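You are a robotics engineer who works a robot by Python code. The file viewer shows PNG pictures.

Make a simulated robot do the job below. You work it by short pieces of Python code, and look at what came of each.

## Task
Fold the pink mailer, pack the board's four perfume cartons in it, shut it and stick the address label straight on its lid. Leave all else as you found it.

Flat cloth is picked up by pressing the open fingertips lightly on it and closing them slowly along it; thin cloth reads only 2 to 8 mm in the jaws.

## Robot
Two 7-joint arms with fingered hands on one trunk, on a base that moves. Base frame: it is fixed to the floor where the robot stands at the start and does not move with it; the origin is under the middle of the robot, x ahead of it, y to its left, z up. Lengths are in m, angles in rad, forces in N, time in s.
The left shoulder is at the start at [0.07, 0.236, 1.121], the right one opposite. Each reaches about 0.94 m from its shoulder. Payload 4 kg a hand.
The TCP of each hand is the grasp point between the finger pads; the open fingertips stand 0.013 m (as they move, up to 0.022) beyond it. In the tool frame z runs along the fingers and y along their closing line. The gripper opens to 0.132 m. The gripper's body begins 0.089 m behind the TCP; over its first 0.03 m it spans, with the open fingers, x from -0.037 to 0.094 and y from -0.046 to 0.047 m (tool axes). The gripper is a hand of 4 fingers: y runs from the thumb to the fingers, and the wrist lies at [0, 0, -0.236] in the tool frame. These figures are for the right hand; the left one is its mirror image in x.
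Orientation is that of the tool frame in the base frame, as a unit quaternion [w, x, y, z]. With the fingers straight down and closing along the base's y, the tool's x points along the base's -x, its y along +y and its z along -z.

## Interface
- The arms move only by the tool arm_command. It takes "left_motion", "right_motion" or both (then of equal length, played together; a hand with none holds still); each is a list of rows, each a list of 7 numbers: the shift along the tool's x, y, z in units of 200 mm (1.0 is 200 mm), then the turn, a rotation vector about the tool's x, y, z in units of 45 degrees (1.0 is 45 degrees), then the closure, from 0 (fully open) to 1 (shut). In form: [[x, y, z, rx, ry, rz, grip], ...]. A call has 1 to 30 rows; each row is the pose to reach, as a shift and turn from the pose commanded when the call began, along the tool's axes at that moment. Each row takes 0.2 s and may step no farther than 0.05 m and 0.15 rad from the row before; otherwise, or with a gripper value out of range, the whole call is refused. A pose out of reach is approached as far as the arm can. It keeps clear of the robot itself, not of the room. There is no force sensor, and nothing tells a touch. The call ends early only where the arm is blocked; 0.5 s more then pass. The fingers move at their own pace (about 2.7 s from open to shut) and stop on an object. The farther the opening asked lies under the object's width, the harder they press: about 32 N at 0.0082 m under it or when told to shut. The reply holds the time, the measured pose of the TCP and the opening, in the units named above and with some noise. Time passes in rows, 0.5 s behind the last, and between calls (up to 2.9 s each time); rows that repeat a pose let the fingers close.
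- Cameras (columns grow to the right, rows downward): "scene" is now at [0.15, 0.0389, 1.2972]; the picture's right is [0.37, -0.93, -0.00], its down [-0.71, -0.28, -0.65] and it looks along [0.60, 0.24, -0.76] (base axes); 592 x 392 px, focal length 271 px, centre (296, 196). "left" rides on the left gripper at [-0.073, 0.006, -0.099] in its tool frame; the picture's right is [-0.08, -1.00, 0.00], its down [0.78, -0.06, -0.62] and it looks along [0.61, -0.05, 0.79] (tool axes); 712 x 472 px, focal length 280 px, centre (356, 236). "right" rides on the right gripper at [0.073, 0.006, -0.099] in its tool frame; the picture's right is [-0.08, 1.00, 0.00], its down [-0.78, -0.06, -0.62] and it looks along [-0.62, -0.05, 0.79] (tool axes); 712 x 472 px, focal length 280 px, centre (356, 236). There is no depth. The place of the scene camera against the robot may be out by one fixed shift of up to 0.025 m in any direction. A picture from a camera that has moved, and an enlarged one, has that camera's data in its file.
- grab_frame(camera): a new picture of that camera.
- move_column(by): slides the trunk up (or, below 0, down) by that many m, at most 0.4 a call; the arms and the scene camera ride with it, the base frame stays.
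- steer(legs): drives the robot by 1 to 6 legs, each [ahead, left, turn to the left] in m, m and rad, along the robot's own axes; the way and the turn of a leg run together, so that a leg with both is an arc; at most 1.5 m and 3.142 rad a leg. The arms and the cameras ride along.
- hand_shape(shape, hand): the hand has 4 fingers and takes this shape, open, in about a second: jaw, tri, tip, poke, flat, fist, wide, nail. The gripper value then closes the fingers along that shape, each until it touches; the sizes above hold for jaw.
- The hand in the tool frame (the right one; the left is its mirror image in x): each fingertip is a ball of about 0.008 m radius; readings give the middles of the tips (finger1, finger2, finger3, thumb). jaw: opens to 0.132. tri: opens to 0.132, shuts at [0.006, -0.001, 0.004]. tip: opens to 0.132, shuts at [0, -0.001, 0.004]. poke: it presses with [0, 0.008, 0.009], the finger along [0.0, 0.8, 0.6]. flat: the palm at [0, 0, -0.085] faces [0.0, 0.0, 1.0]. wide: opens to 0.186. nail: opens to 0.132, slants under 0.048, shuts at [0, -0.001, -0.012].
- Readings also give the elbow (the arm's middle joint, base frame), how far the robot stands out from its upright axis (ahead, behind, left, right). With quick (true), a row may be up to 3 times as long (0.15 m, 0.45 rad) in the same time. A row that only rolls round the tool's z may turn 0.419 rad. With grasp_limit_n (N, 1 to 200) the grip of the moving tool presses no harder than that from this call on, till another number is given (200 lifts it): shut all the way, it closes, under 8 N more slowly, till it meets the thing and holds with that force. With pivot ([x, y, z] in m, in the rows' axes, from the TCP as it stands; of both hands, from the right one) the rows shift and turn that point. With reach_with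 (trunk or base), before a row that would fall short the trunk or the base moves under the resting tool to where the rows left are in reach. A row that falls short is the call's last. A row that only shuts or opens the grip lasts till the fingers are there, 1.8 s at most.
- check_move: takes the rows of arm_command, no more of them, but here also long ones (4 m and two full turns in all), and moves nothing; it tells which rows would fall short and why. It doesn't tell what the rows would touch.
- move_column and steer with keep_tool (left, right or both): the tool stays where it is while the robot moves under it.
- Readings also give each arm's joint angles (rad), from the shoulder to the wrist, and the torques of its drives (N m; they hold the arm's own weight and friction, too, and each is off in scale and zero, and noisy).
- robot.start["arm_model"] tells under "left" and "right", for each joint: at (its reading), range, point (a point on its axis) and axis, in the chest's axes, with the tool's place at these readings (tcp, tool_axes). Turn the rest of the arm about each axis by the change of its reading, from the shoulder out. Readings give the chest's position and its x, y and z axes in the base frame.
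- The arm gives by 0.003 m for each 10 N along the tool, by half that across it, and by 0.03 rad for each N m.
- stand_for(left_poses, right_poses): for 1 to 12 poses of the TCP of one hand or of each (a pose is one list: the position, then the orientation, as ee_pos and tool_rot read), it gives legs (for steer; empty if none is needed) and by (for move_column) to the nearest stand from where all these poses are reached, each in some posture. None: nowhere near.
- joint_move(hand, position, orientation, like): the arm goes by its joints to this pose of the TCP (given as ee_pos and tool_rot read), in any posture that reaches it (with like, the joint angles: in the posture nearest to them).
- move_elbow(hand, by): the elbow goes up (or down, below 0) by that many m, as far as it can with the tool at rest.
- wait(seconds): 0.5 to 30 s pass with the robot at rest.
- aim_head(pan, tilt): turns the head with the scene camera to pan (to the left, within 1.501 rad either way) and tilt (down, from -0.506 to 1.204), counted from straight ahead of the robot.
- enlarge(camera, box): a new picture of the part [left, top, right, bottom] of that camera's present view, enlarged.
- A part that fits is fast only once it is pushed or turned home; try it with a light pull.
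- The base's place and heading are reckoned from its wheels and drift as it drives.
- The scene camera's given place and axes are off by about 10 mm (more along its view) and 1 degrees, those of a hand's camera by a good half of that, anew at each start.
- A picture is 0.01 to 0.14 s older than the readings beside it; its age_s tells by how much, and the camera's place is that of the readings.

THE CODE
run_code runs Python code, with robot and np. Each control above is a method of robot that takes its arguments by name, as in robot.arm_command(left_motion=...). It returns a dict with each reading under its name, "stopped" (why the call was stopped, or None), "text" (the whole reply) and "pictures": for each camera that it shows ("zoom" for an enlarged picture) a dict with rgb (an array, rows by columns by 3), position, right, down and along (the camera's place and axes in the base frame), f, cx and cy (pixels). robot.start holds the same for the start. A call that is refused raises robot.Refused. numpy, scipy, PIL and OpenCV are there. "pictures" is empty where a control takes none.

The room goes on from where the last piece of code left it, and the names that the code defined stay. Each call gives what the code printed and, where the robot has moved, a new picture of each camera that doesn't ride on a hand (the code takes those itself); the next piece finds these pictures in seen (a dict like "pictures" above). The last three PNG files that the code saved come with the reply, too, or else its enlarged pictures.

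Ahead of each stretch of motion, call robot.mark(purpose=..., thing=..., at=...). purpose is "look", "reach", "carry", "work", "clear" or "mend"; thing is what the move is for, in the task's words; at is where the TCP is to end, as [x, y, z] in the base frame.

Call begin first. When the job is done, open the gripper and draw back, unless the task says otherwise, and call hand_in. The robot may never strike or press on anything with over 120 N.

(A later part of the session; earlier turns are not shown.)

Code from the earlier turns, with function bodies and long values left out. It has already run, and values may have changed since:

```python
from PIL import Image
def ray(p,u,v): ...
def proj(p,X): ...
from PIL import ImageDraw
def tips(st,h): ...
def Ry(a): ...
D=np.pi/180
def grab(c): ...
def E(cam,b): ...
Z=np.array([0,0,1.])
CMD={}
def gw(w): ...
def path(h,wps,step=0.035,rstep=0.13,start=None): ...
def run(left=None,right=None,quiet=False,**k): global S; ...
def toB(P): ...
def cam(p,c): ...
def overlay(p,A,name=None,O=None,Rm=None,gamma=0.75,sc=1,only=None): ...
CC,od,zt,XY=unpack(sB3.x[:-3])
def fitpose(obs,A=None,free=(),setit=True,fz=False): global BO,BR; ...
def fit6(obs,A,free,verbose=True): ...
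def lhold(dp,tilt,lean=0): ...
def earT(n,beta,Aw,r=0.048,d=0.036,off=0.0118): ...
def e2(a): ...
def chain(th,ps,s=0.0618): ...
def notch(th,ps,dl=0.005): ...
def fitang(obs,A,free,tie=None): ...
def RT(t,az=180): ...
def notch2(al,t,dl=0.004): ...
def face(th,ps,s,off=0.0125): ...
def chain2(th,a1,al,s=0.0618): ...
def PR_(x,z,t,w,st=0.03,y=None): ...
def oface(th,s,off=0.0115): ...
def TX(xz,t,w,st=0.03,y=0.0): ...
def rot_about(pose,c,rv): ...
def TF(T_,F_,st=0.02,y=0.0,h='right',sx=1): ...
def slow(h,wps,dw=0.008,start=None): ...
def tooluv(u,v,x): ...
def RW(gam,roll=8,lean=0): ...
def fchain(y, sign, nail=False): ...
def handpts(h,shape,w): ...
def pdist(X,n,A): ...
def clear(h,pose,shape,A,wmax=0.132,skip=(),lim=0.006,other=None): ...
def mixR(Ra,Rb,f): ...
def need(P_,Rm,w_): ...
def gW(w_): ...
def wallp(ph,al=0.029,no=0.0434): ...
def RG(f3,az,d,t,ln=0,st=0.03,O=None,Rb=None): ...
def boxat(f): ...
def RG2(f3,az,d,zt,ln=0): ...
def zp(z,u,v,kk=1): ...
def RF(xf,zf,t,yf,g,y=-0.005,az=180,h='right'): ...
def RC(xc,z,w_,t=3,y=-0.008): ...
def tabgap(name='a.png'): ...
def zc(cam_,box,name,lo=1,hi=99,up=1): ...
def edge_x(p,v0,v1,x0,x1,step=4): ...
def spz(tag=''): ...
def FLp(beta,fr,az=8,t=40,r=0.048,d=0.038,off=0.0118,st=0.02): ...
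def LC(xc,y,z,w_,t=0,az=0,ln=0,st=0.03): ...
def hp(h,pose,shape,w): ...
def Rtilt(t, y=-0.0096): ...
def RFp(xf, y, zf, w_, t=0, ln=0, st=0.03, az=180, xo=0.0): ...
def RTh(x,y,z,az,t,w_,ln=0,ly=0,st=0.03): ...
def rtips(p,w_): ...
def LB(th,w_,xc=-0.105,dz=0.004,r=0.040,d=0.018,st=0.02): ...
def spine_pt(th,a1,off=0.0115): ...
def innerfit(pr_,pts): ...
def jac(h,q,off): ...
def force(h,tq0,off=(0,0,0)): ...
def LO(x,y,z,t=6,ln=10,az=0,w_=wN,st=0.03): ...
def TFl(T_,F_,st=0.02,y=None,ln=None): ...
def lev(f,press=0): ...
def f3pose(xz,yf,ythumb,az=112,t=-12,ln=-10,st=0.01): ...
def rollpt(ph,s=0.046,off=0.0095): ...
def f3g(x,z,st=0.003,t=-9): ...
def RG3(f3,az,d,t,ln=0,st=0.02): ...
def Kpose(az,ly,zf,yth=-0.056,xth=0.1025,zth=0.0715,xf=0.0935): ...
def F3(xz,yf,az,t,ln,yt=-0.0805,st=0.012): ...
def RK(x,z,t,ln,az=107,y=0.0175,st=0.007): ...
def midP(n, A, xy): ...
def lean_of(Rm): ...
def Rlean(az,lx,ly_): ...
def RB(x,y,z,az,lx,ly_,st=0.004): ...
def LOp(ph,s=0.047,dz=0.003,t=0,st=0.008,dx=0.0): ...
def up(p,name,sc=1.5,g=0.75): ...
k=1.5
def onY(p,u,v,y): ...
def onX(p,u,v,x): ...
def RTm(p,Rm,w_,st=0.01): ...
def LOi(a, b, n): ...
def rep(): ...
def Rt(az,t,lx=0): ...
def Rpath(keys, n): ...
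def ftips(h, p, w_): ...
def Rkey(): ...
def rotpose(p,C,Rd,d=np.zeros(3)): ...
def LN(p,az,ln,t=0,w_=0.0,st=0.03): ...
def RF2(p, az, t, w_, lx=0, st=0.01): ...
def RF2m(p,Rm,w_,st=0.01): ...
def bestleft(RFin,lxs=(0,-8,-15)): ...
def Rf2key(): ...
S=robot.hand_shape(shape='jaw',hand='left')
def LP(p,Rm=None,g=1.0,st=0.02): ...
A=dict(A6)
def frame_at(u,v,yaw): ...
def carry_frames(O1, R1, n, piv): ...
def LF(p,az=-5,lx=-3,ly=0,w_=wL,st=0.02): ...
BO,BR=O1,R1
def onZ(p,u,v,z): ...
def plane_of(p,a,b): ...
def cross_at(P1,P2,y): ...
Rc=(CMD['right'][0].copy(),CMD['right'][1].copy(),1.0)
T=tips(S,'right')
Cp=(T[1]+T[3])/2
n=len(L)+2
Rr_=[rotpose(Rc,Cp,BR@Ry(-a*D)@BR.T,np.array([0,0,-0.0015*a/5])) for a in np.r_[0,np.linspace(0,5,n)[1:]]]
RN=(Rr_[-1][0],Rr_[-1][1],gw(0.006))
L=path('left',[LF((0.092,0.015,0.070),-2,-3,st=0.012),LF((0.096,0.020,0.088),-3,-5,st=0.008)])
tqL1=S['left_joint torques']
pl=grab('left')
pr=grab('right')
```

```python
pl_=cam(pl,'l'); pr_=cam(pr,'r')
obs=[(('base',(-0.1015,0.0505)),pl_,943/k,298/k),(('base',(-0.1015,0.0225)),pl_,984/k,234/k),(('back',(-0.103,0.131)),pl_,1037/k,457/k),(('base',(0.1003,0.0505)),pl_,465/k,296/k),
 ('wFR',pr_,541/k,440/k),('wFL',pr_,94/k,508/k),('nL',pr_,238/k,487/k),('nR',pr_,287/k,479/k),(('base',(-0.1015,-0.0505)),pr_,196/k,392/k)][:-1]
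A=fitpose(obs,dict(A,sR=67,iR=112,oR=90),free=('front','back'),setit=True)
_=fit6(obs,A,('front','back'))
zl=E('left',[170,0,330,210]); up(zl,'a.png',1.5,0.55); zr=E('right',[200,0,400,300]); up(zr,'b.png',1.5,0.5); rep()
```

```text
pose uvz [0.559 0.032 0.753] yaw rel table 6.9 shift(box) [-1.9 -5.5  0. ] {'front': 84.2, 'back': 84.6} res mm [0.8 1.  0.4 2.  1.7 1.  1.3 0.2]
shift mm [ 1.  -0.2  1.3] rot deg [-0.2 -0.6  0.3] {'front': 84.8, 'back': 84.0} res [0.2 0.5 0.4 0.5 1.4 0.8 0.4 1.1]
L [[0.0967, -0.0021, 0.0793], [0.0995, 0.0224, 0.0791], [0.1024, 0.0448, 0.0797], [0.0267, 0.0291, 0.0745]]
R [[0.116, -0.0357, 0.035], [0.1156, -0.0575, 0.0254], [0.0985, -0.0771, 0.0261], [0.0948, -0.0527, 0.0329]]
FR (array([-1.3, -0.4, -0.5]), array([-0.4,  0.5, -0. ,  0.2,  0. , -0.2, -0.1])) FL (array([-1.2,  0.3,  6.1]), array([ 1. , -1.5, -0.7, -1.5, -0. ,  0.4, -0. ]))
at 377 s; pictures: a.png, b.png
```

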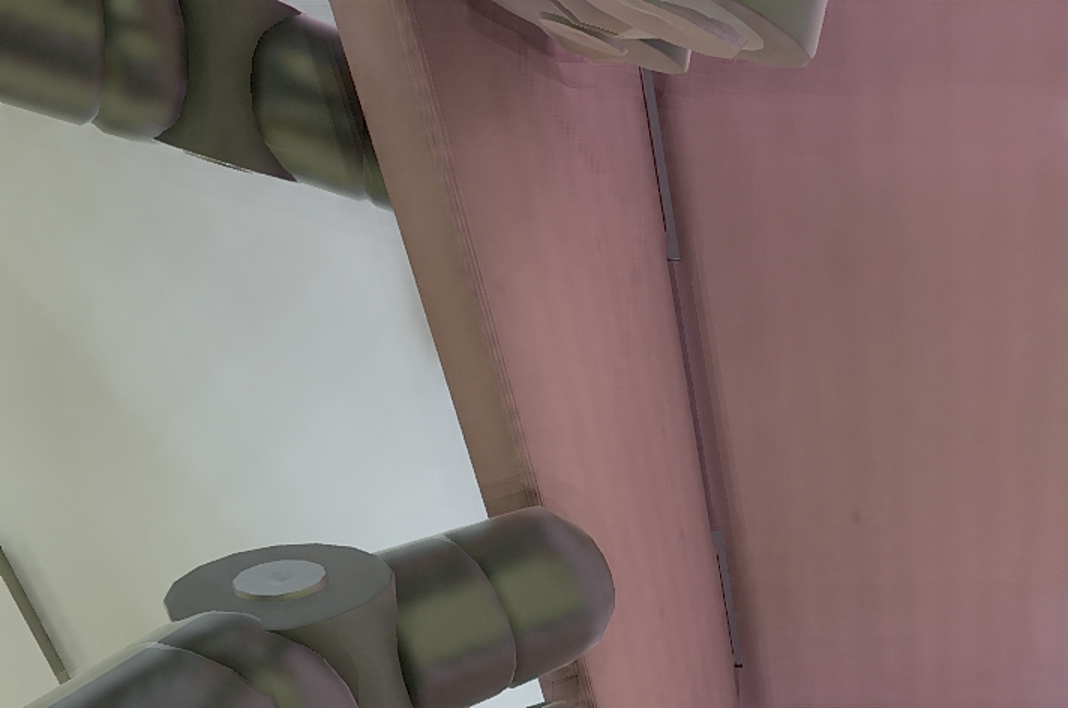

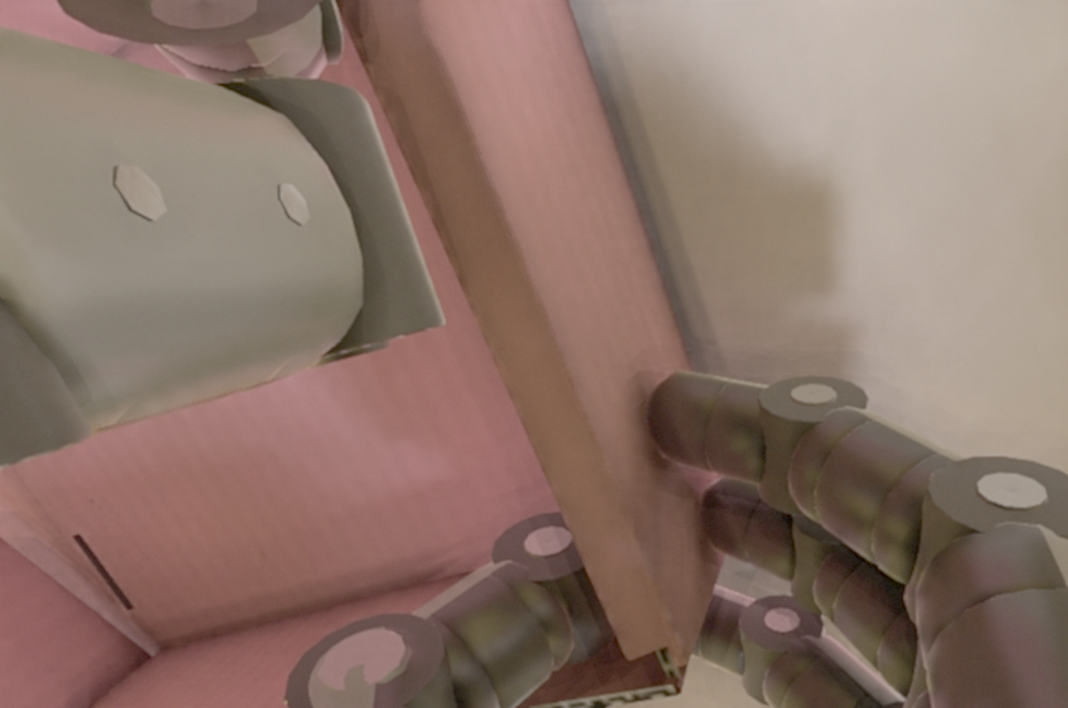

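```python
ZL=cam(zl,'l'); ZR=cam(zr,'r')
Pl=plane_of(ZL,(410/k,5/k),(540/k,495/k)); Pr_=plane_of(ZR,(398/k,145/k),(626/k,660/k))
Pl2=plane_of(ZL,(329/k,3/k),(488/k,515/k)); Pr2=plane_of(ZR,(468/k,125/k),(661/k,648/k))
for y in (-0.04,0.0,0.04): print(y,'ridge',cross_at(Pl,Pr_,y),'outer',cross_at(Pl2,Pr2,y))
zt=E('left',[200,130,320,320]); ZT_=cam(zt,'l')
im=Image.fromarray(np.clip((zt['rgb']/255.)**0.55*255,0,255).astype(np.uint8)).resize((1068,708),Image.BICUBIC); d=ImageDraw.Draw(im)
for T in tips(S,'left')[:3]:
    c=proj(ZT_,T[None])[0]*1.5; dist=(T-ZT_['position'])@np.array(ZT_['along']); r=ZT_['f']*1.5*0.008/dist
    d.ellipse([c[0]-r,c[1]-r,c[0]+r,c[1]+r],outline=(0,255,0)); print(c,r)
    c=proj(zt,T[None])[0]*1.5; d.ellipse([c[0]-r,c[1]-r,c[0]+r,c[1]+r],outline=(255,255,0))
im.save('a.png'); print(toB(ZT_['position']),CC['l'])
```

```text
-0.04 ridge [0.1012 0.0694] outer [0.108  0.0691]
0.0 ridge [0.1009 0.0696] outer [0.1084 0.0674]
0.04 ridge [0.1006 0.0697] outer [0.1088 0.0656]
[529.2979 175.8035] 87.51583255554702
[559.3637 385.7107] 75.33935578433339
[575.414 537.431] 67.13947473665685
[ 0.0563 -0.0441  0.1642] [ 0.0014 -0.0067  0.0163 -0.0057  0.0048  0.001 ]
at 377 s; pictures: a.png
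```

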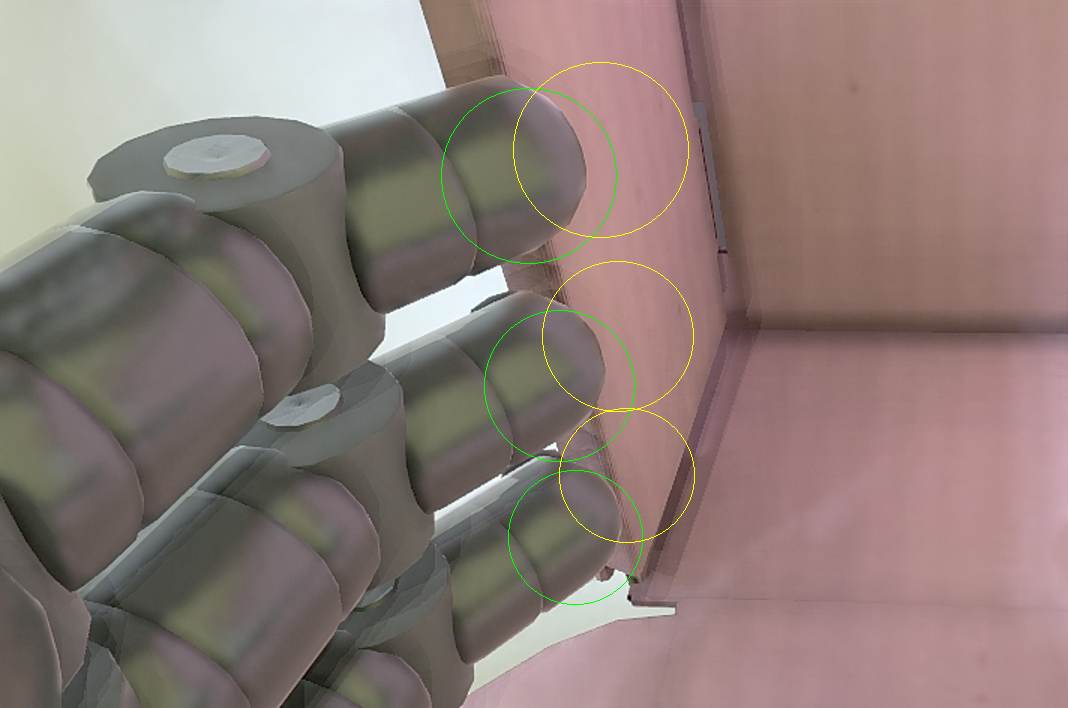

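```python
Rc=(CMD['right'][0].copy(),CMD['right'][1].copy(),1.0); RN=(Rc[0],Rc[1],gw(0.006))
def LFp(x,z): return LF((x,0.022,z),-3,-6,st=0.004)
print(clear('left',LFp(0.1015,0.07),'jaw',A,skip=('sR','iR','oR','eBR','eFR'),lim=0.02,other=('right',RN,'jaw',0.132)))
L=path('left',[LFp(0.1015,0.0875),LFp(0.1015,0.081),LFp(0.1000,0.074)])
Rr_=[(Rc[0]-Z*0.002*min(1,(i+1)/3),Rc[1],1.0) for i in range(len(L))]
robot.mark(purpose='work',thing='right double wall: press its tabs into the slots',at=list(LFp(0.094,0.06)[0]))
run(L,Rr_); rep(); print(force('left',tqL1,(0,0.037,0.005))); print(np.round(S['left_fingertips'],4))
zl=E('left',[170,0,330,260]); up(zl,'a.png',1.5,0.55)
```

```text
[('lid', 'block', 12), ('tuck', 'block', 10), ('hand', 'cam', 'palm', 13)]
t 378.1 chest [0.1353, -0.0769, 1.2963]
left box [0.0665 0.0238 0.0734] err(box)mm [ 2.7 -0.1  1.2] rot [-0.005 -0.011 -0.002] w 0.0559 elb uvz [0.48  0.244 1.237]
   q [1.419, 0.489, -1.862, 1.667, -1.11, -0.133, 1.223] tq [13.85, 1.2, 4.89, -0.75, -0.01, -0.48, 0.07]
right box [ 0.106  -0.0559  0.0322] err(box)mm [-1.2  0.8  2.6] rot [ 0.001 -0.004 -0.002] w 0.0046 elb uvz [ 0.506 -0.362  1.249]
   q [1.491, 0.066, -2.201, 1.81, -0.806, -0.482, -1.326] tq [15.61, -0.41, 5.32, 0.57, 0.16, -0.05, 0.16]
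L [[0.1001, -0.001, 0.0719], [0.104, 0.022, 0.0726], [0.1044, 0.0449, 0.073], [0.0298, 0.0253, 0.065]]
R [[0.116, -0.0356, 0.0347], [0.1157, -0.0574, 0.025], [0.0986, -0.077, 0.0256], [0.0949, -0.0526, 0.0325]]
FR (array([-4. ,  1.8, -7.1]), array([-0.3,  0.6,  0.2,  0. ,  0. , -0.1, -0.1])) FL (array([  1. ,   3. , -10.2]), array([ 0.7, -1.4, -0.4, -1.3, -0.1,  0.4,  0.1]))
(array([  2.6,   2.7, -16.1]), array([-0.3,  0.2,  0.3,  0.1, -0. , -0. ,  0.1]))
[[-0.0229  0.0345  0.0055]
 [ 0.0003  0.0372  0.0051]
 [ 0.0231  0.0364  0.0046]
 [-0.0005 -0.0374  0.0041]]
at 378 s; pictures: scene, a.png
```

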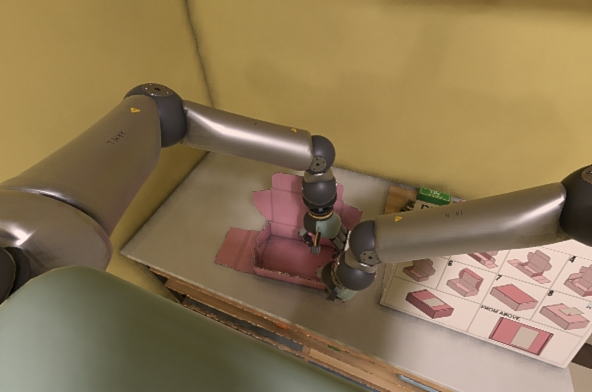

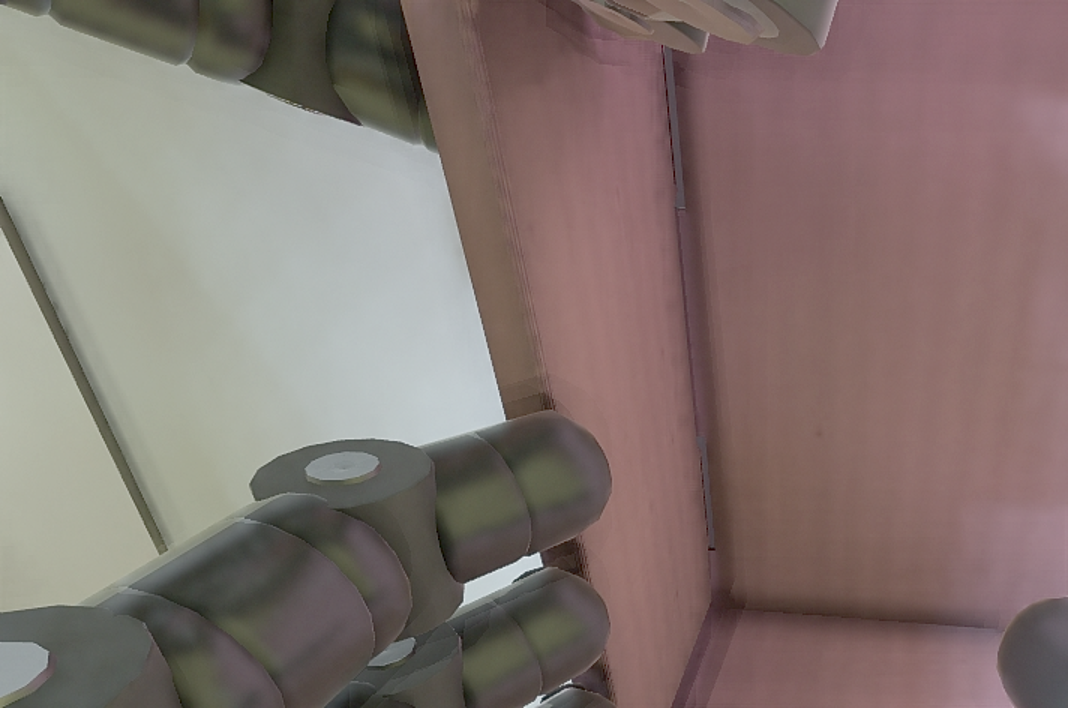

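```python
L=path('left',[LFp(0.0975,0.072),LFp(0.0943,0.066)])
run(L,None); rep(); print(force('left',tqL1,(0,0.037,0.005))); print(np.round(S['left_fingertips'],4))
zl=E('left',[170,0,330,260]); up(zl,'a.png',1.5,0.55); zl2=E('left',[270,10,350,210]); up(zl2,'b.png',1.5,0.5)
```

```text
t 379.2 chest [0.134, -0.078, 1.2966]
left box [0.0641 0.0244 0.0728] err(box)mm [6.  0.5 8.6] rot [-0.002 -0.039 -0.007] w 0.0569 elb uvz [0.474 0.255 1.237]
   q [1.41, 0.517, -1.859, 1.676, -1.082, -0.131, 1.192] tq [9.18, 2.68, 0.23, -2.68, -1.1, -1.39, 0.13]
right box [ 0.1064 -0.0567  0.0323] err(box)mm [-0.8 -0.   2.7] rot [ 0.001 -0.004 -0.002] w 0.005 elb uvz [ 0.506 -0.362  1.249]
   q [1.491, 0.065, -2.201, 1.805, -0.806, -0.478, -1.328] tq [16.46, -1.06, 6.05, 1.55, 0.12, 0.05, 0.2]
L [[0.099, -0.0002, 0.0712], [0.1025, 0.0225, 0.0727], [0.1039, 0.045, 0.0736], [0.0277, 0.0261, 0.0634]]
R [[0.1165, -0.0365, 0.0348], [0.1161, -0.0582, 0.0251], [0.0991, -0.0778, 0.0257], [0.0953, -0.0534, 0.0326]]
FR (array([-2.7, -0.1, -2.5]), array([-0.2,  0.1,  0.1,  0. , -0. , -0.1, -0.1])) FL (array([ -0.3,   5.3, -23.3]), array([ 0.7, -1.4, -0.4, -1.3, -0.1,  0.3,  0.1]))
(array([  1.7,   4.9, -29.1]), array([-0.4,  0.4,  0.3,  0.2,  0. , -0. ,  0.1]))
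[[-0.0226  0.0357  0.0066]
 [ 0.0003  0.038   0.0056]
 [ 0.0229  0.0382  0.0048]
 [-0.0005 -0.0374  0.0041]]
at 379 s; pictures: scene, a.png, b.png
```

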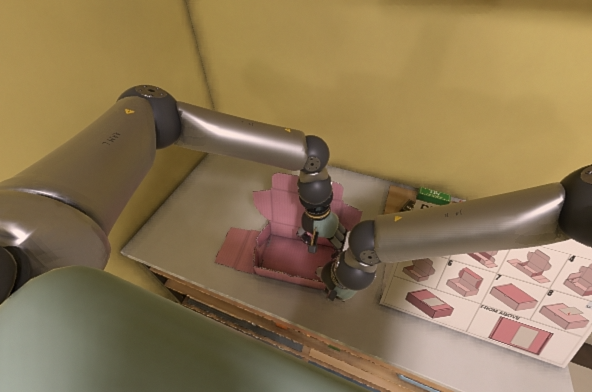

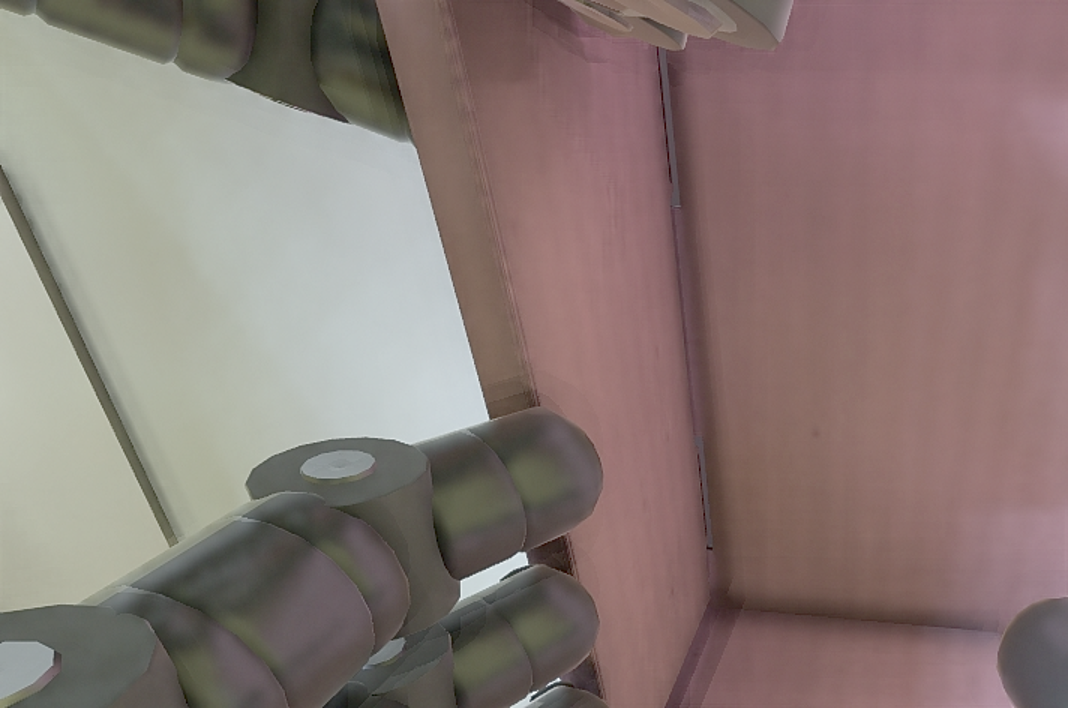

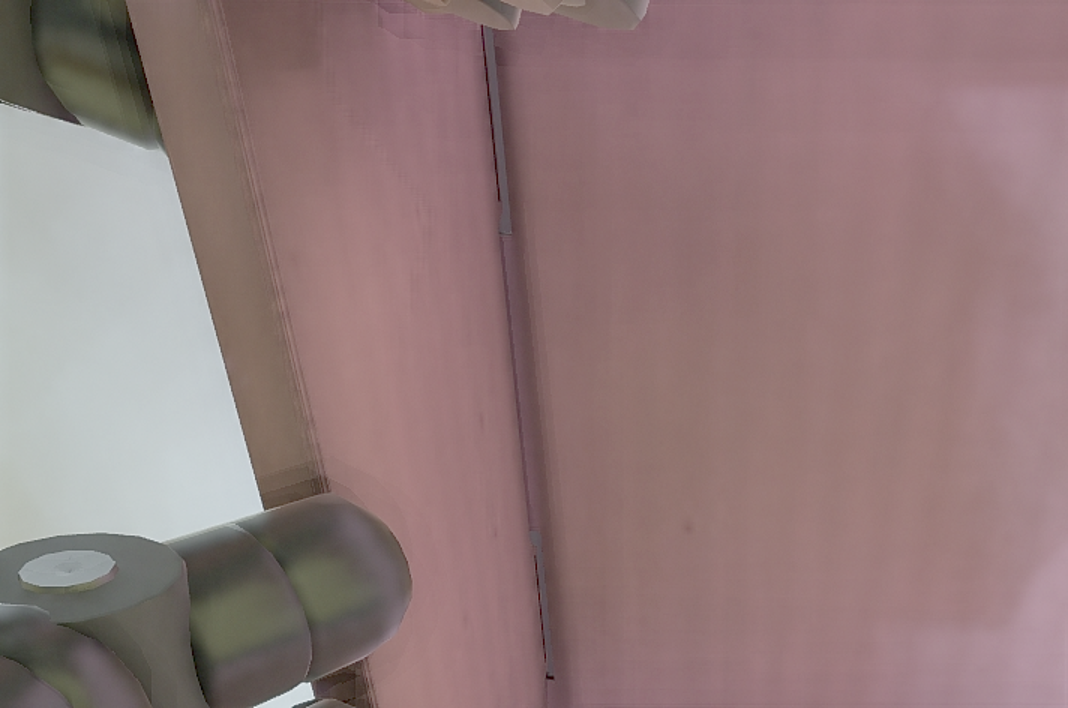

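```python
run(None,[(CMD['right'][0],CMD['right'][1],1.0)],grasp_limit_n=10,quiet=True)
L=path('left',[LFp(0.0905,0.063),LFp(0.0865,0.057)])
run(L,None); rep(); print(force('left',tqL1,(0,0.037,0.005))); print(np.round(S['left_fingertips'],4),S['right_fingertips'])
zl=E('left',[170,0,330,260]); up(zl,'a.png',1.5,0.55); zl2=E('left',[270,10,350,210]); up(zl2,'b.png',1.5,0.5)
```

```text
t 381.3 chest [0.1334, -0.0805, 1.2963]
left box [0.0613 0.0252 0.0716] err(box)mm [11.   1.3 16.4] rot [ 0.003 -0.065 -0.011] w 0.0586 elb uvz [0.471 0.262 1.238]
   q [1.412, 0.543, -1.878, 1.684, -1.035, -0.12, 1.166] tq [3.95, 6.51, -7.28, -4.81, -3.96, -2.66, 0.21]
right box [ 0.1067 -0.057   0.0321] err(box)mm [-0.5 -0.3  2.5] rot [ 0.004 -0.003 -0.002] w 0.005 elb uvz [ 0.506 -0.362  1.249]
   q [1.489, 0.065, -2.203, 1.801, -0.803, -0.48, -1.332] tq [16.57, 0.06, 5.84, 1.69, -0.04, 0.13, 0.28]
L [[0.0979, -0.0001, 0.0726], [0.1017, 0.0225, 0.0737], [0.1017, 0.0449, 0.073], [0.0252, 0.0271, 0.0612]]
R [[0.1168, -0.0368, 0.0346], [0.1164, -0.0585, 0.0249], [0.1019, -0.0787, 0.0243], [0.0939, -0.053, 0.0317]]
FR (array([-1.3, -0.6, -1.3]), array([-0.3,  0.8,  0.2,  0.1,  0.1, -0. , -0. ])) FL (array([ -6.8,   6.5, -36.7]), array([ 1.1, -1.2, -0.8, -0.7, -0.1,  0.2,  0.1]))
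(array([ -4.4,   6.1, -42.5]), array([-0. ,  0.8, -0.2,  0.7,  0.1, -0.1,  0.1]))
[[-0.023   0.0378  0.0051]
 [-0.0002  0.0402  0.0047]
 [ 0.0222  0.0387  0.0054]
 [-0.0005 -0.0374  0.0041]] [[0.0224, 0.0036, 0.0015], [0.0001, 0.011, 0.0051], [-0.0233, 0.0028, 0.0024], [-0.0003, -0.0131, 0.0032]]
at 381 s; pictures: scene, a.png, b.png
```

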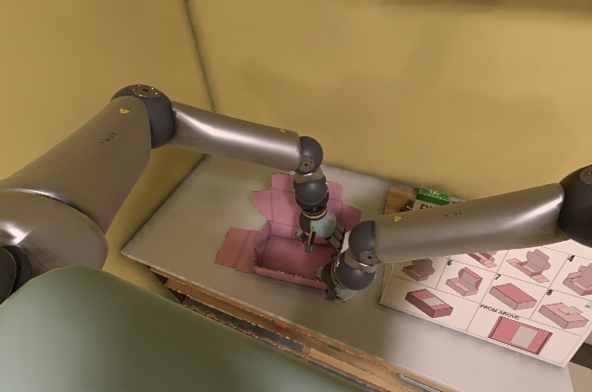

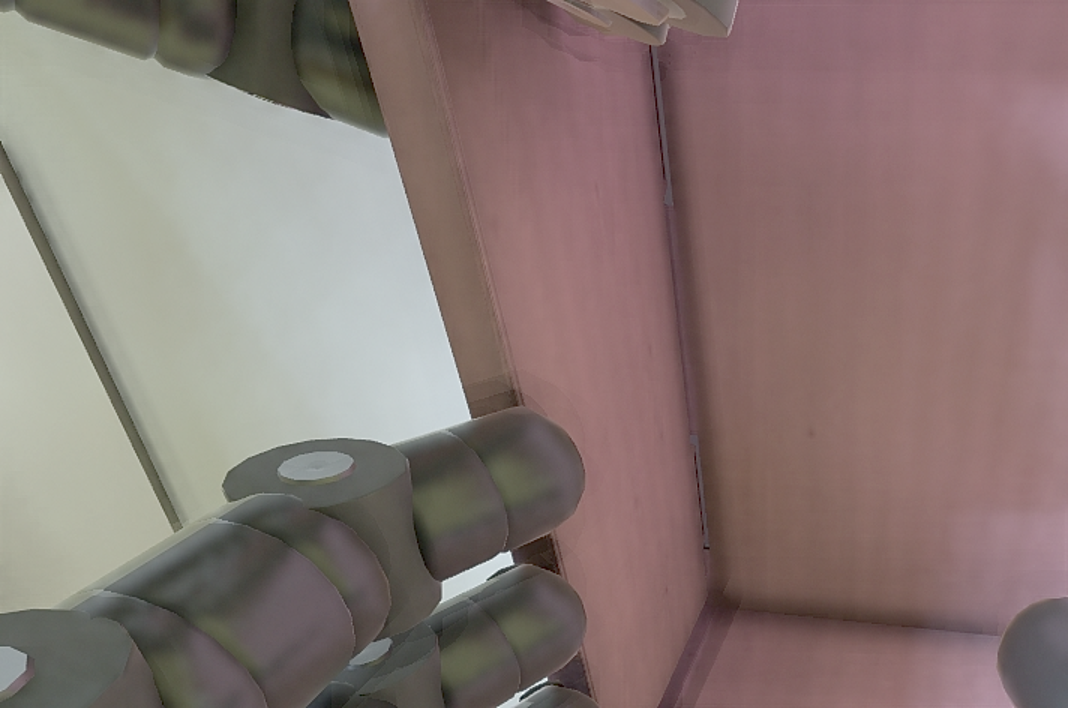

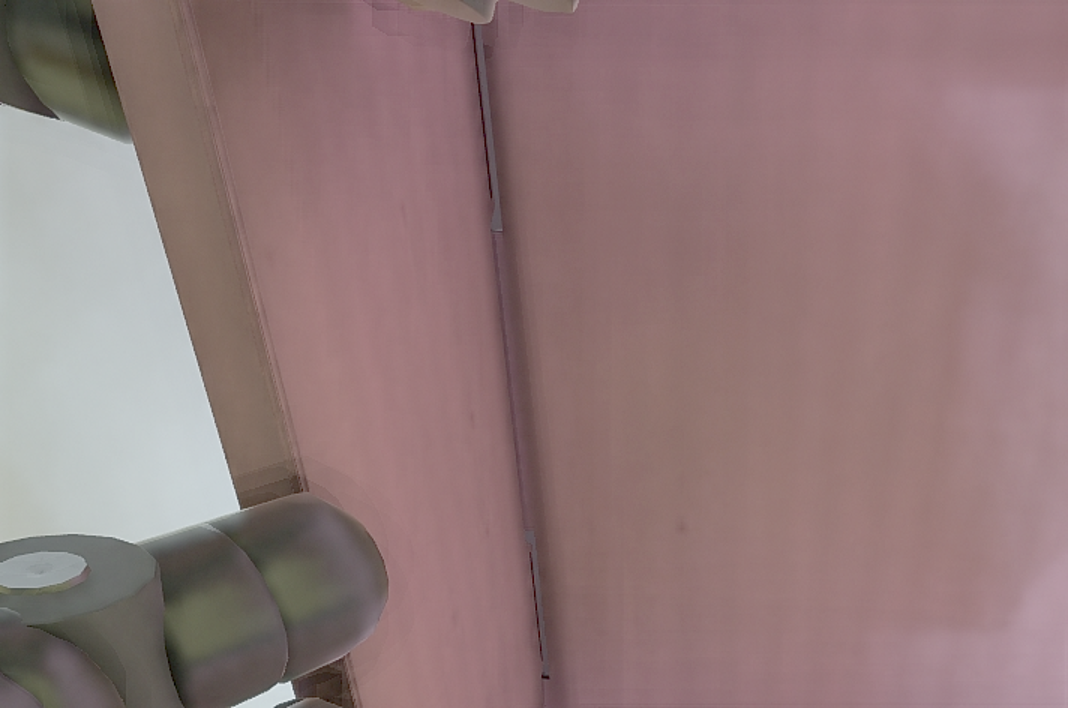

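```python
za=E('left',[295,140,335,215]); up(za,'a.png',1.5,0.45)
zb=E('right',[320,240,400,310]); up(zb,'b.png',1.5,0.45)
zc_=E('left',[250,255,340,315]); up(zc_,'c.png',1.5,0.5)
```

```text
at 381 s; pictures: a.png, b.png, c.png
```

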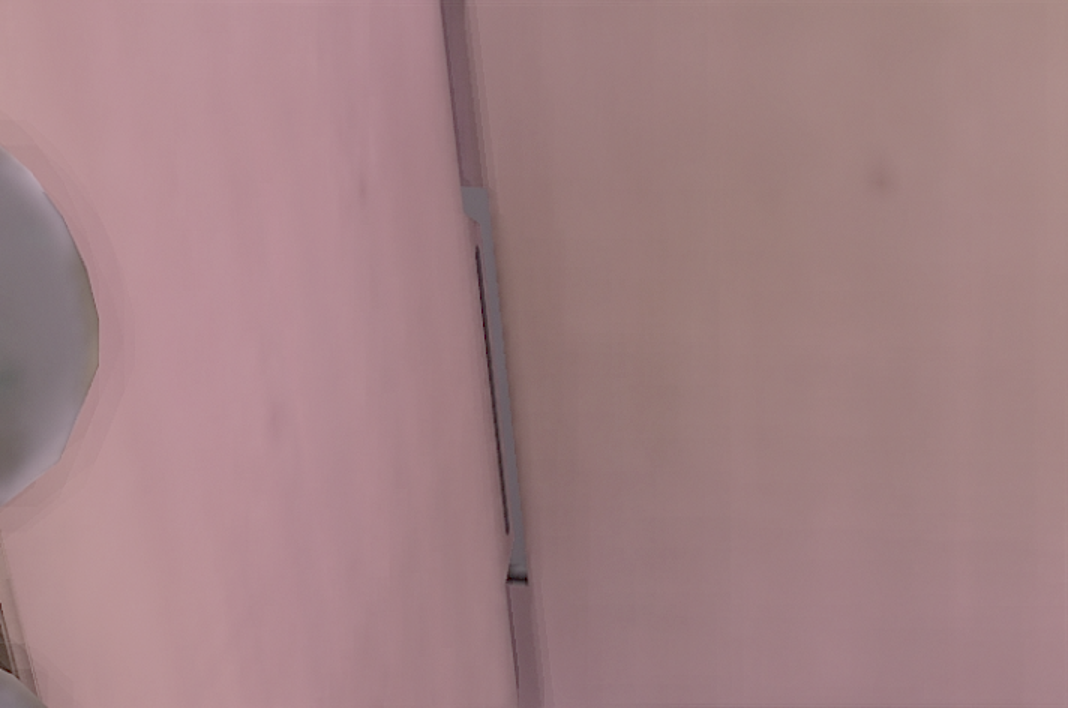

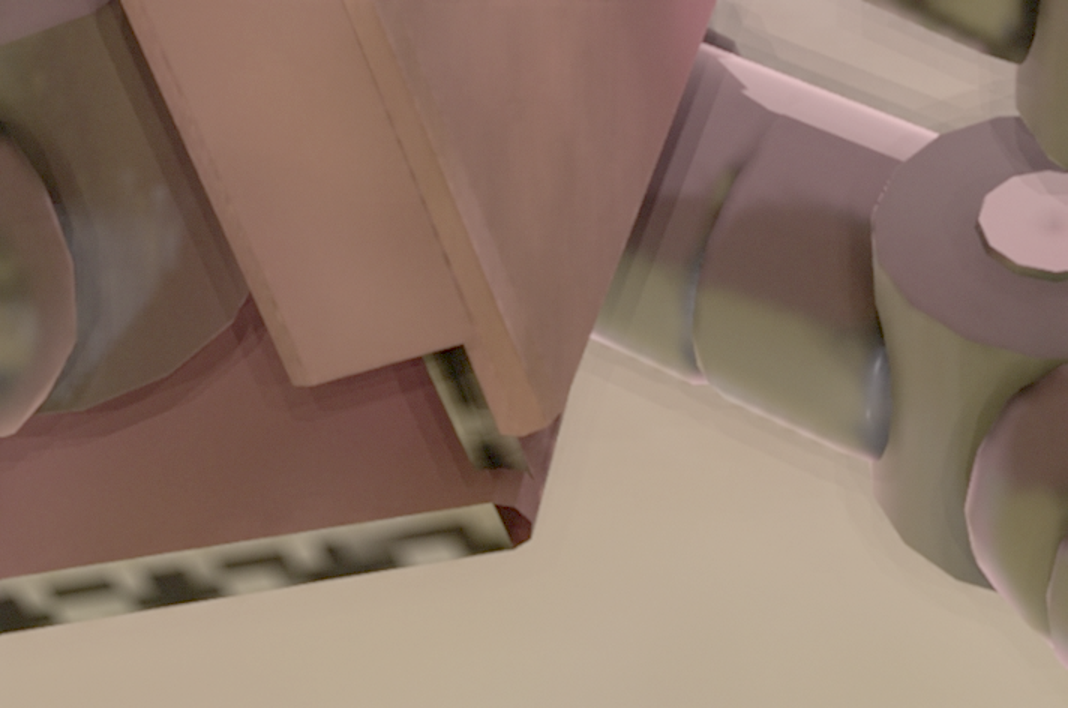

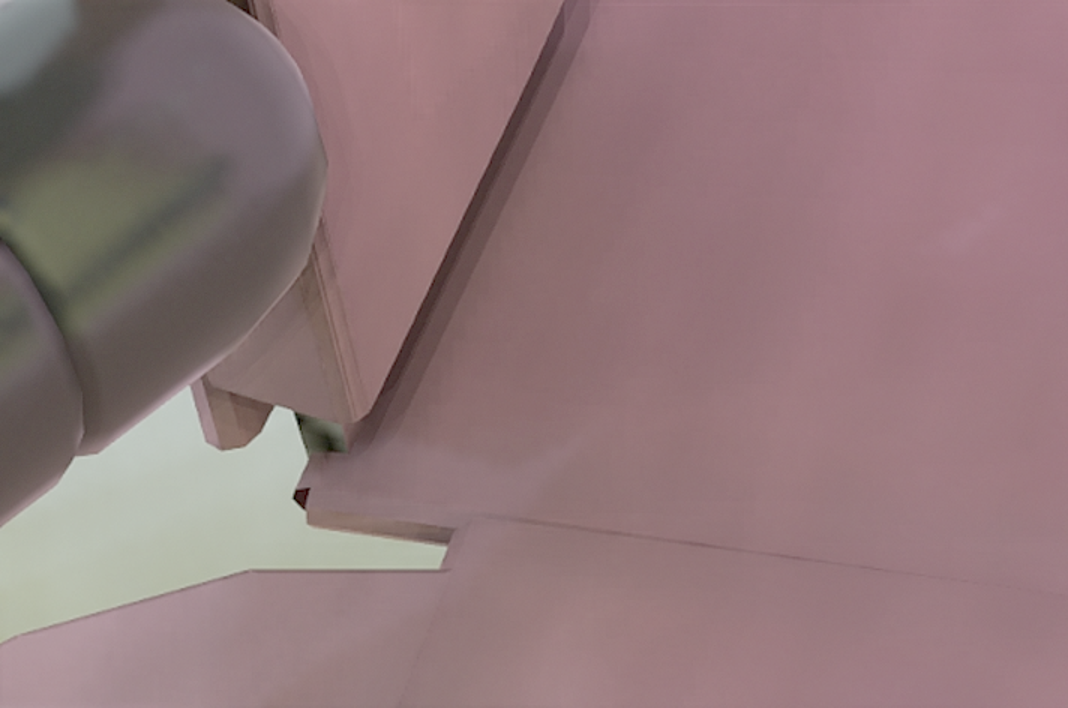

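```python
ZA=cam(za,'l'); ZB=cam(zb,'r'); ZC=cam(zc_,'l')
print('cams',toB(ZA['position']),toB(ZB['position']))
s0=onZ(ZA,487/k,187/k,0); s1=onZ(ZA,528/k,583/k,0); print('slot ends',s0,s1)
yc=(s0[1]+s1[1])/2
def h_sym(a,b):
    best=min(np.arange(-0.004,0.005,0.0001),key=lambda z:abs((onZ2(ZA,*a,z)[1]+onZ2(ZA,*b,z)[1])/2-yc)); return round(best,4),onZ(ZA,*a,best),onZ(ZA,*b,best)
def onZ2(p,u,v,z):
    o,d=ray(p,u,v); o=toB(o); d=BR.T@d; return o+(z-o[2])/d[2]*d
print('root',h_sym((465/k,211/k),(508/k,578/k))); print('tip',h_sym((479/k,220/k),(513/k,541/k))); print('bead',h_sym((477/k,247/k),(507/k,533/k)))
print('back end: inner',onY(ZC,357/k,421/k,0.0657),'outer',onY(ZC,215/k,386/k,0.0657),'wall top corner',onY(ZC,222/k,448/k,0.0697))
print('front end: inner',onY(ZB,298/k,386/k,-0.0657),'outer',onY(ZB,466/k,345/k,-0.0657))
```

```text
cams [ 0.0481 -0.0444  0.1517] [ 0.1434 -0.0152  0.1445]
slot ends [0.1002 0.0239 0.    ] [0.0998 0.0528 0.    ]
root (np.float64(0.0013), array([0.1013, 0.025 , 0.0013]), array([0.1008, 0.0517, 0.0013]))
tip (np.float64(-0.001), array([ 0.1013,  0.0266, -0.001 ]), array([ 0.101 ,  0.0501, -0.001 ]))
bead (np.float64(0.0002), array([0.1011, 0.0279, 0.0002]), array([0.1009, 0.0488, 0.0002]))
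back end: inner [0.0998 0.0657 0.0654] outer [0.1065 0.0657 0.0647] wall top corner [0.1069 0.0697 0.0648]
front end: inner [ 0.0955 -0.0657  0.0583] outer [ 0.1024 -0.0657  0.0574]
at 381 s; pictures: none, as the robot has not moved
```

```python
Rc=(CMD['right'][0].copy(),CMD['right'][1].copy())
run(None,[(Rc[0],Rc[1],gw(0.016))]*2); rep(); print(force('left',tqL1,(0,0.037,0.005))); print(S['right_fingertips'])
za=E('left',[295,140,335,215]); up(za,'a.png',1.5,0.45)
zc_=E('left',[250,255,340,315]); up(zc_,'c.png',1.5,0.5); zl=E('left',[170,0,330,260]); up(zl,'b.png',1.5,0.55)
```

```text
t 383.8 chest [0.1352, -0.0802, 1.2968]
left box [0.0636 0.0262 0.0703] err(box)mm [13.3  2.3 15.1] rot [ 0.002 -0.069 -0.013] w 0.0554 elb uvz [0.471 0.262 1.238]
   q [1.414, 0.543, -1.876, 1.688, -1.033, -0.122, 1.168] tq [2.99, 7.88, -10.06, -6.34, -5.62, -2.91, 0.24]
right box [ 0.107  -0.0569  0.0284] err(box)mm [-0.2 -0.2 -1.2] rot [ 0.005 -0.001 -0.002] w 0.017 elb uvz [ 0.506 -0.36   1.247]
   q [1.484, 0.063, -2.206, 1.794, -0.798, -0.482, -1.335] tq [17.85, -0.85, 7.19, 2.46, 0.14, -0.25, 0.2]
L [[0.0977, 0.0007, 0.0715], [0.1015, 0.0237, 0.0721], [0.1016, 0.0464, 0.0721], [0.0275, 0.0282, 0.0598]]
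R [[0.1293, -0.0378, 0.0251], [0.1212, -0.0603, 0.0199], [0.1142, -0.0812, 0.016], [0.0896, -0.0518, 0.0281]]
FR (array([-0.8, -1.6,  3.9]), array([-0.5,  0.1,  0. ,  0.2, -0. , -0.2, -0.1])) FL (array([-11.4,   6.5, -39.2]), array([ 1.5, -2.1, -1. , -1.2, -0.2,  0.4,  0.2]))
(array([ -8.9,   6.1, -44.9]), array([ 0.4, -0. , -0.4,  0.1,  0. ,  0.1,  0.2]))
[[0.0239, 0.0167, 0.005], [-0.0006, 0.0161, 0.0052], [-0.0229, 0.0158, 0.0044], [-0.0006, -0.0177, 0.0041]]
at 384 s; pictures: scene, a.png, c.png, b.png
```

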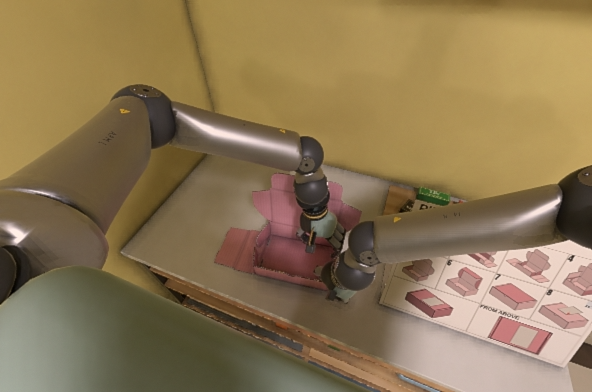

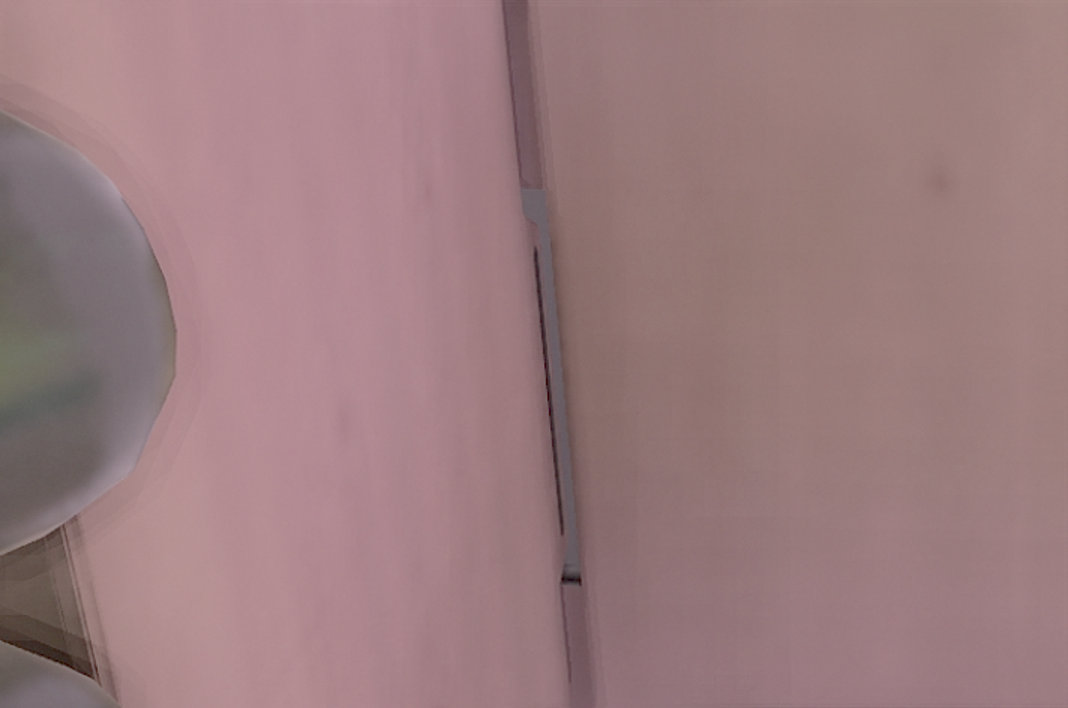

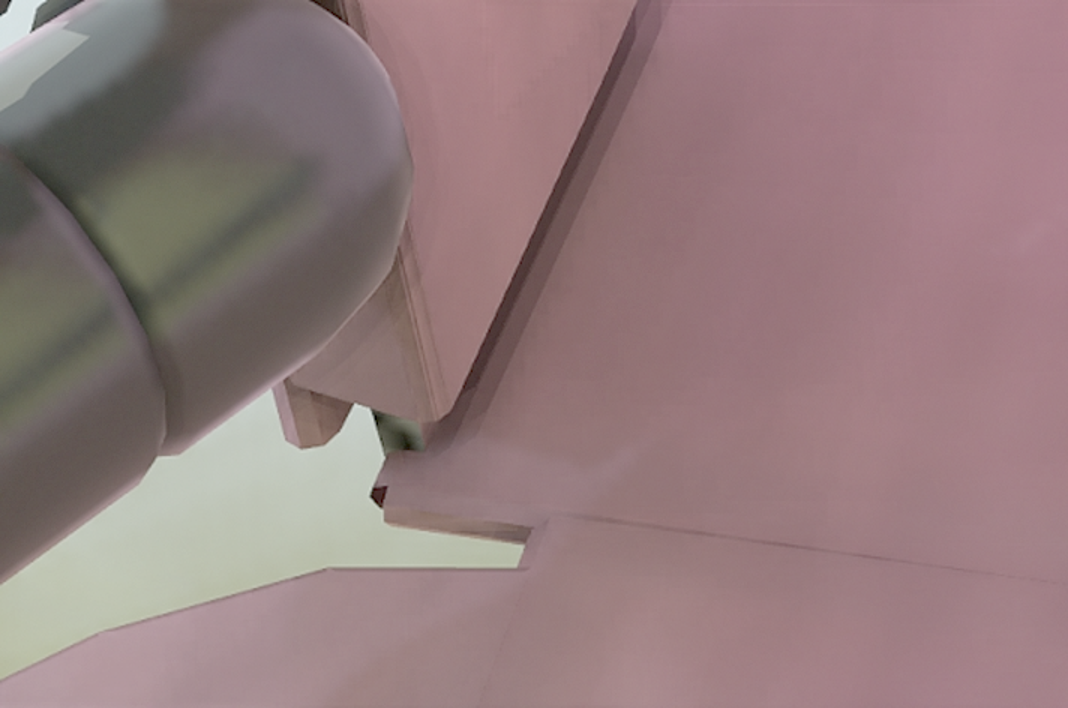

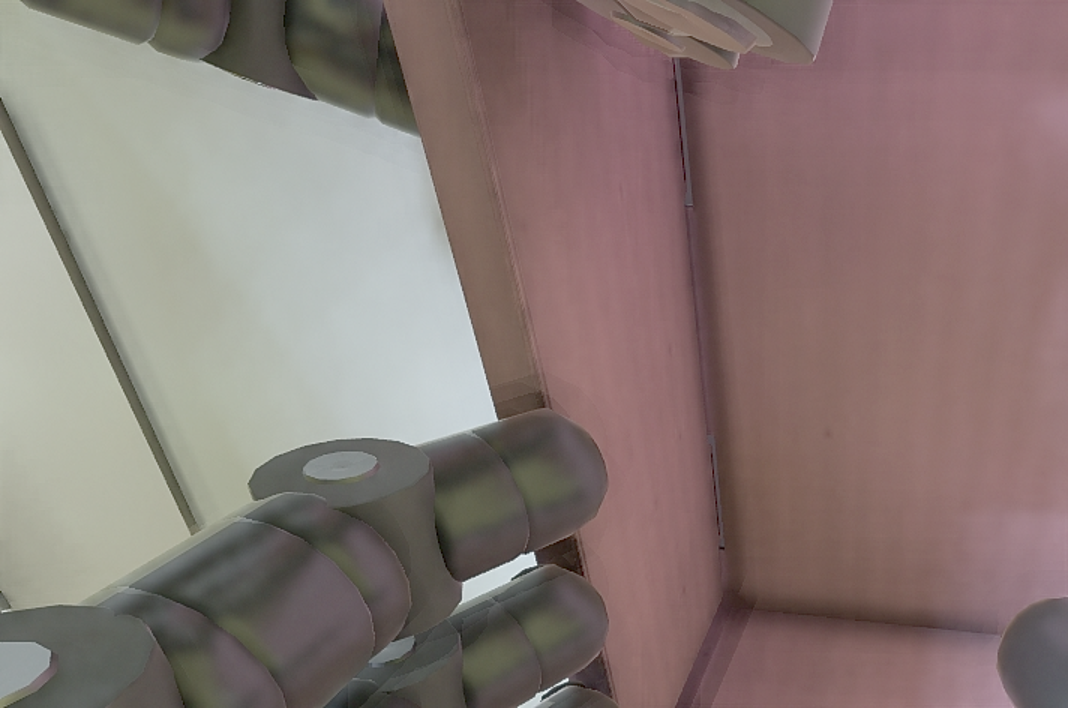

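```python
L=path('left',[LFp(0.0965,0.068),LFp(0.1005,0.076)])
robot.mark(purpose='clear',thing='right double wall',at=list(LFp(0.1,0.09)[0]))
run(L,None,quiet=True); print(force('left',tqL1,(0,0.037,0.005)))
za=E('left',[295,140,335,215]); ZA=cam(za,'l'); up(za,'a.png',1.5,0.45); rep()
```

```text
(array([ -3.2,  -0.1, -11.3]), array([ 0.3, -0.5, -0.2,  0.3, -0.1, -0.1,  0.1]))
L [[0.104, 0.0017, 0.0733], [0.0989, 0.0253, 0.0725], [0.1077, 0.0467, 0.0735], [0.0323, 0.0274, 0.0656]]
R [[0.1277, -0.0361, 0.026], [0.1196, -0.0586, 0.0208], [0.1126, -0.0794, 0.0169], [0.0879, -0.05, 0.029]]
FR (array([ 0.7, -0.9,  3.2]), array([ 0.3, -0.7, -0.5,  0.2, -0. , -0.2, -0.1])) FL (array([-4.8,  0.1, -5.3]), array([ 1.3, -2.2, -0.8, -1.1, -0.2,  0.3,  0. ]))
at 386 s; pictures: scene, a.png
```

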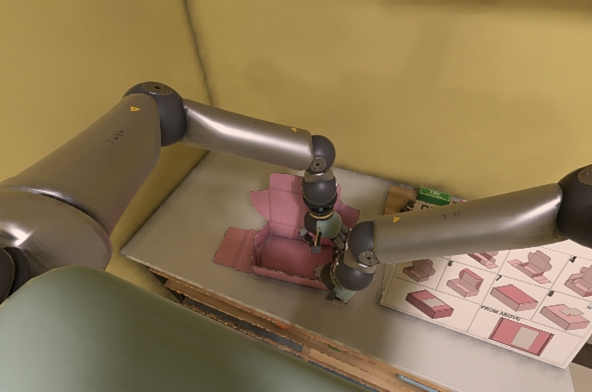

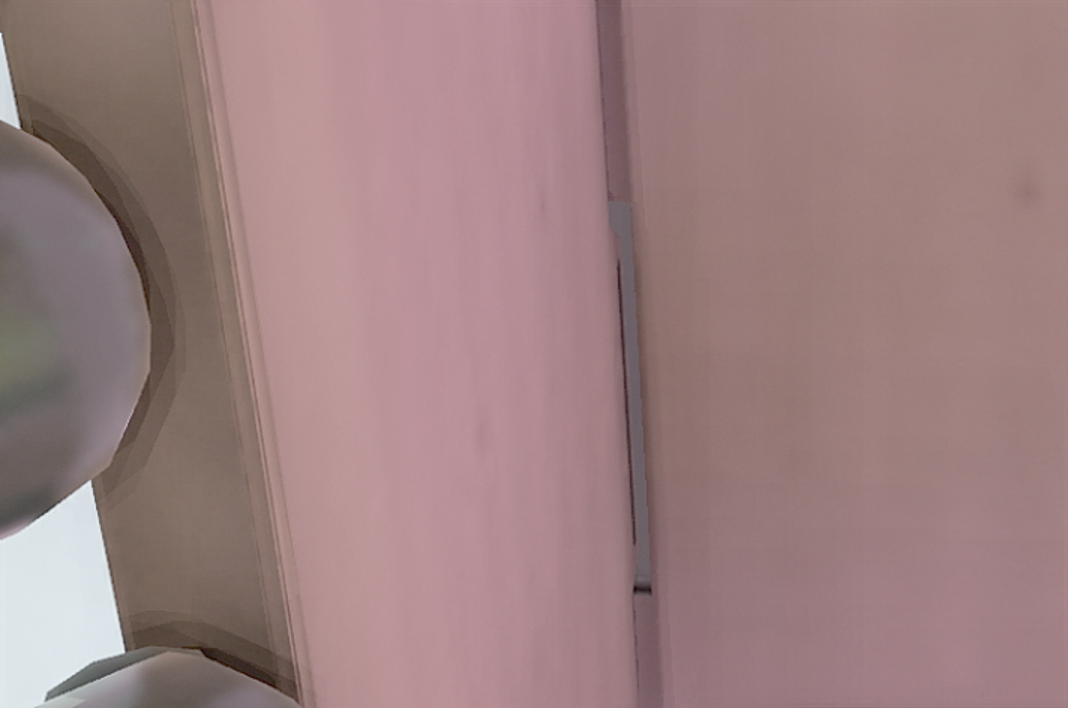

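```python
L=path('left',[LFp(0.1015,0.083),LF((0.085,0.018,0.100),-3,-6,st=0.012)])
run(L,None,quiet=True); print(force('left',tqL1,(0,0.037,0.005))); rep()
pl=grab('left'); up(pl,'a.png',1.5,0.6); zl=E('left',[200,0,330,220]); up(zl,'b.png',1.5,0.5); pr=grab('right'); up(pr,'c.png',1.5,0.6)
```

```text
(array([ 1.4,  0.7, -3.2]), array([-0.4, -0.2,  0.4, -0.3, -0.1,  0.1,  0. ]))
L [[0.0841, -0.0019, 0.0921], [0.0846, 0.0204, 0.0921], [0.0877, 0.0439, 0.0925], [0.0123, 0.0236, 0.0857]]
R [[0.1274, -0.0359, 0.0248], [0.1193, -0.0585, 0.0196], [0.1122, -0.0793, 0.0158], [0.0892, -0.0494, 0.0279]]
FR (array([-0.5, -1.1,  3.7]), array([-0.6,  0.3,  0.2,  0.2, -0. , -0.2, -0.1])) FL (array([0. , 0.9, 2.8]), array([ 0.7, -1.7, -0.3, -1.8, -0.1,  0.4,  0. ]))
at 387 s; pictures: scene, a.png, b.png, c.png
```

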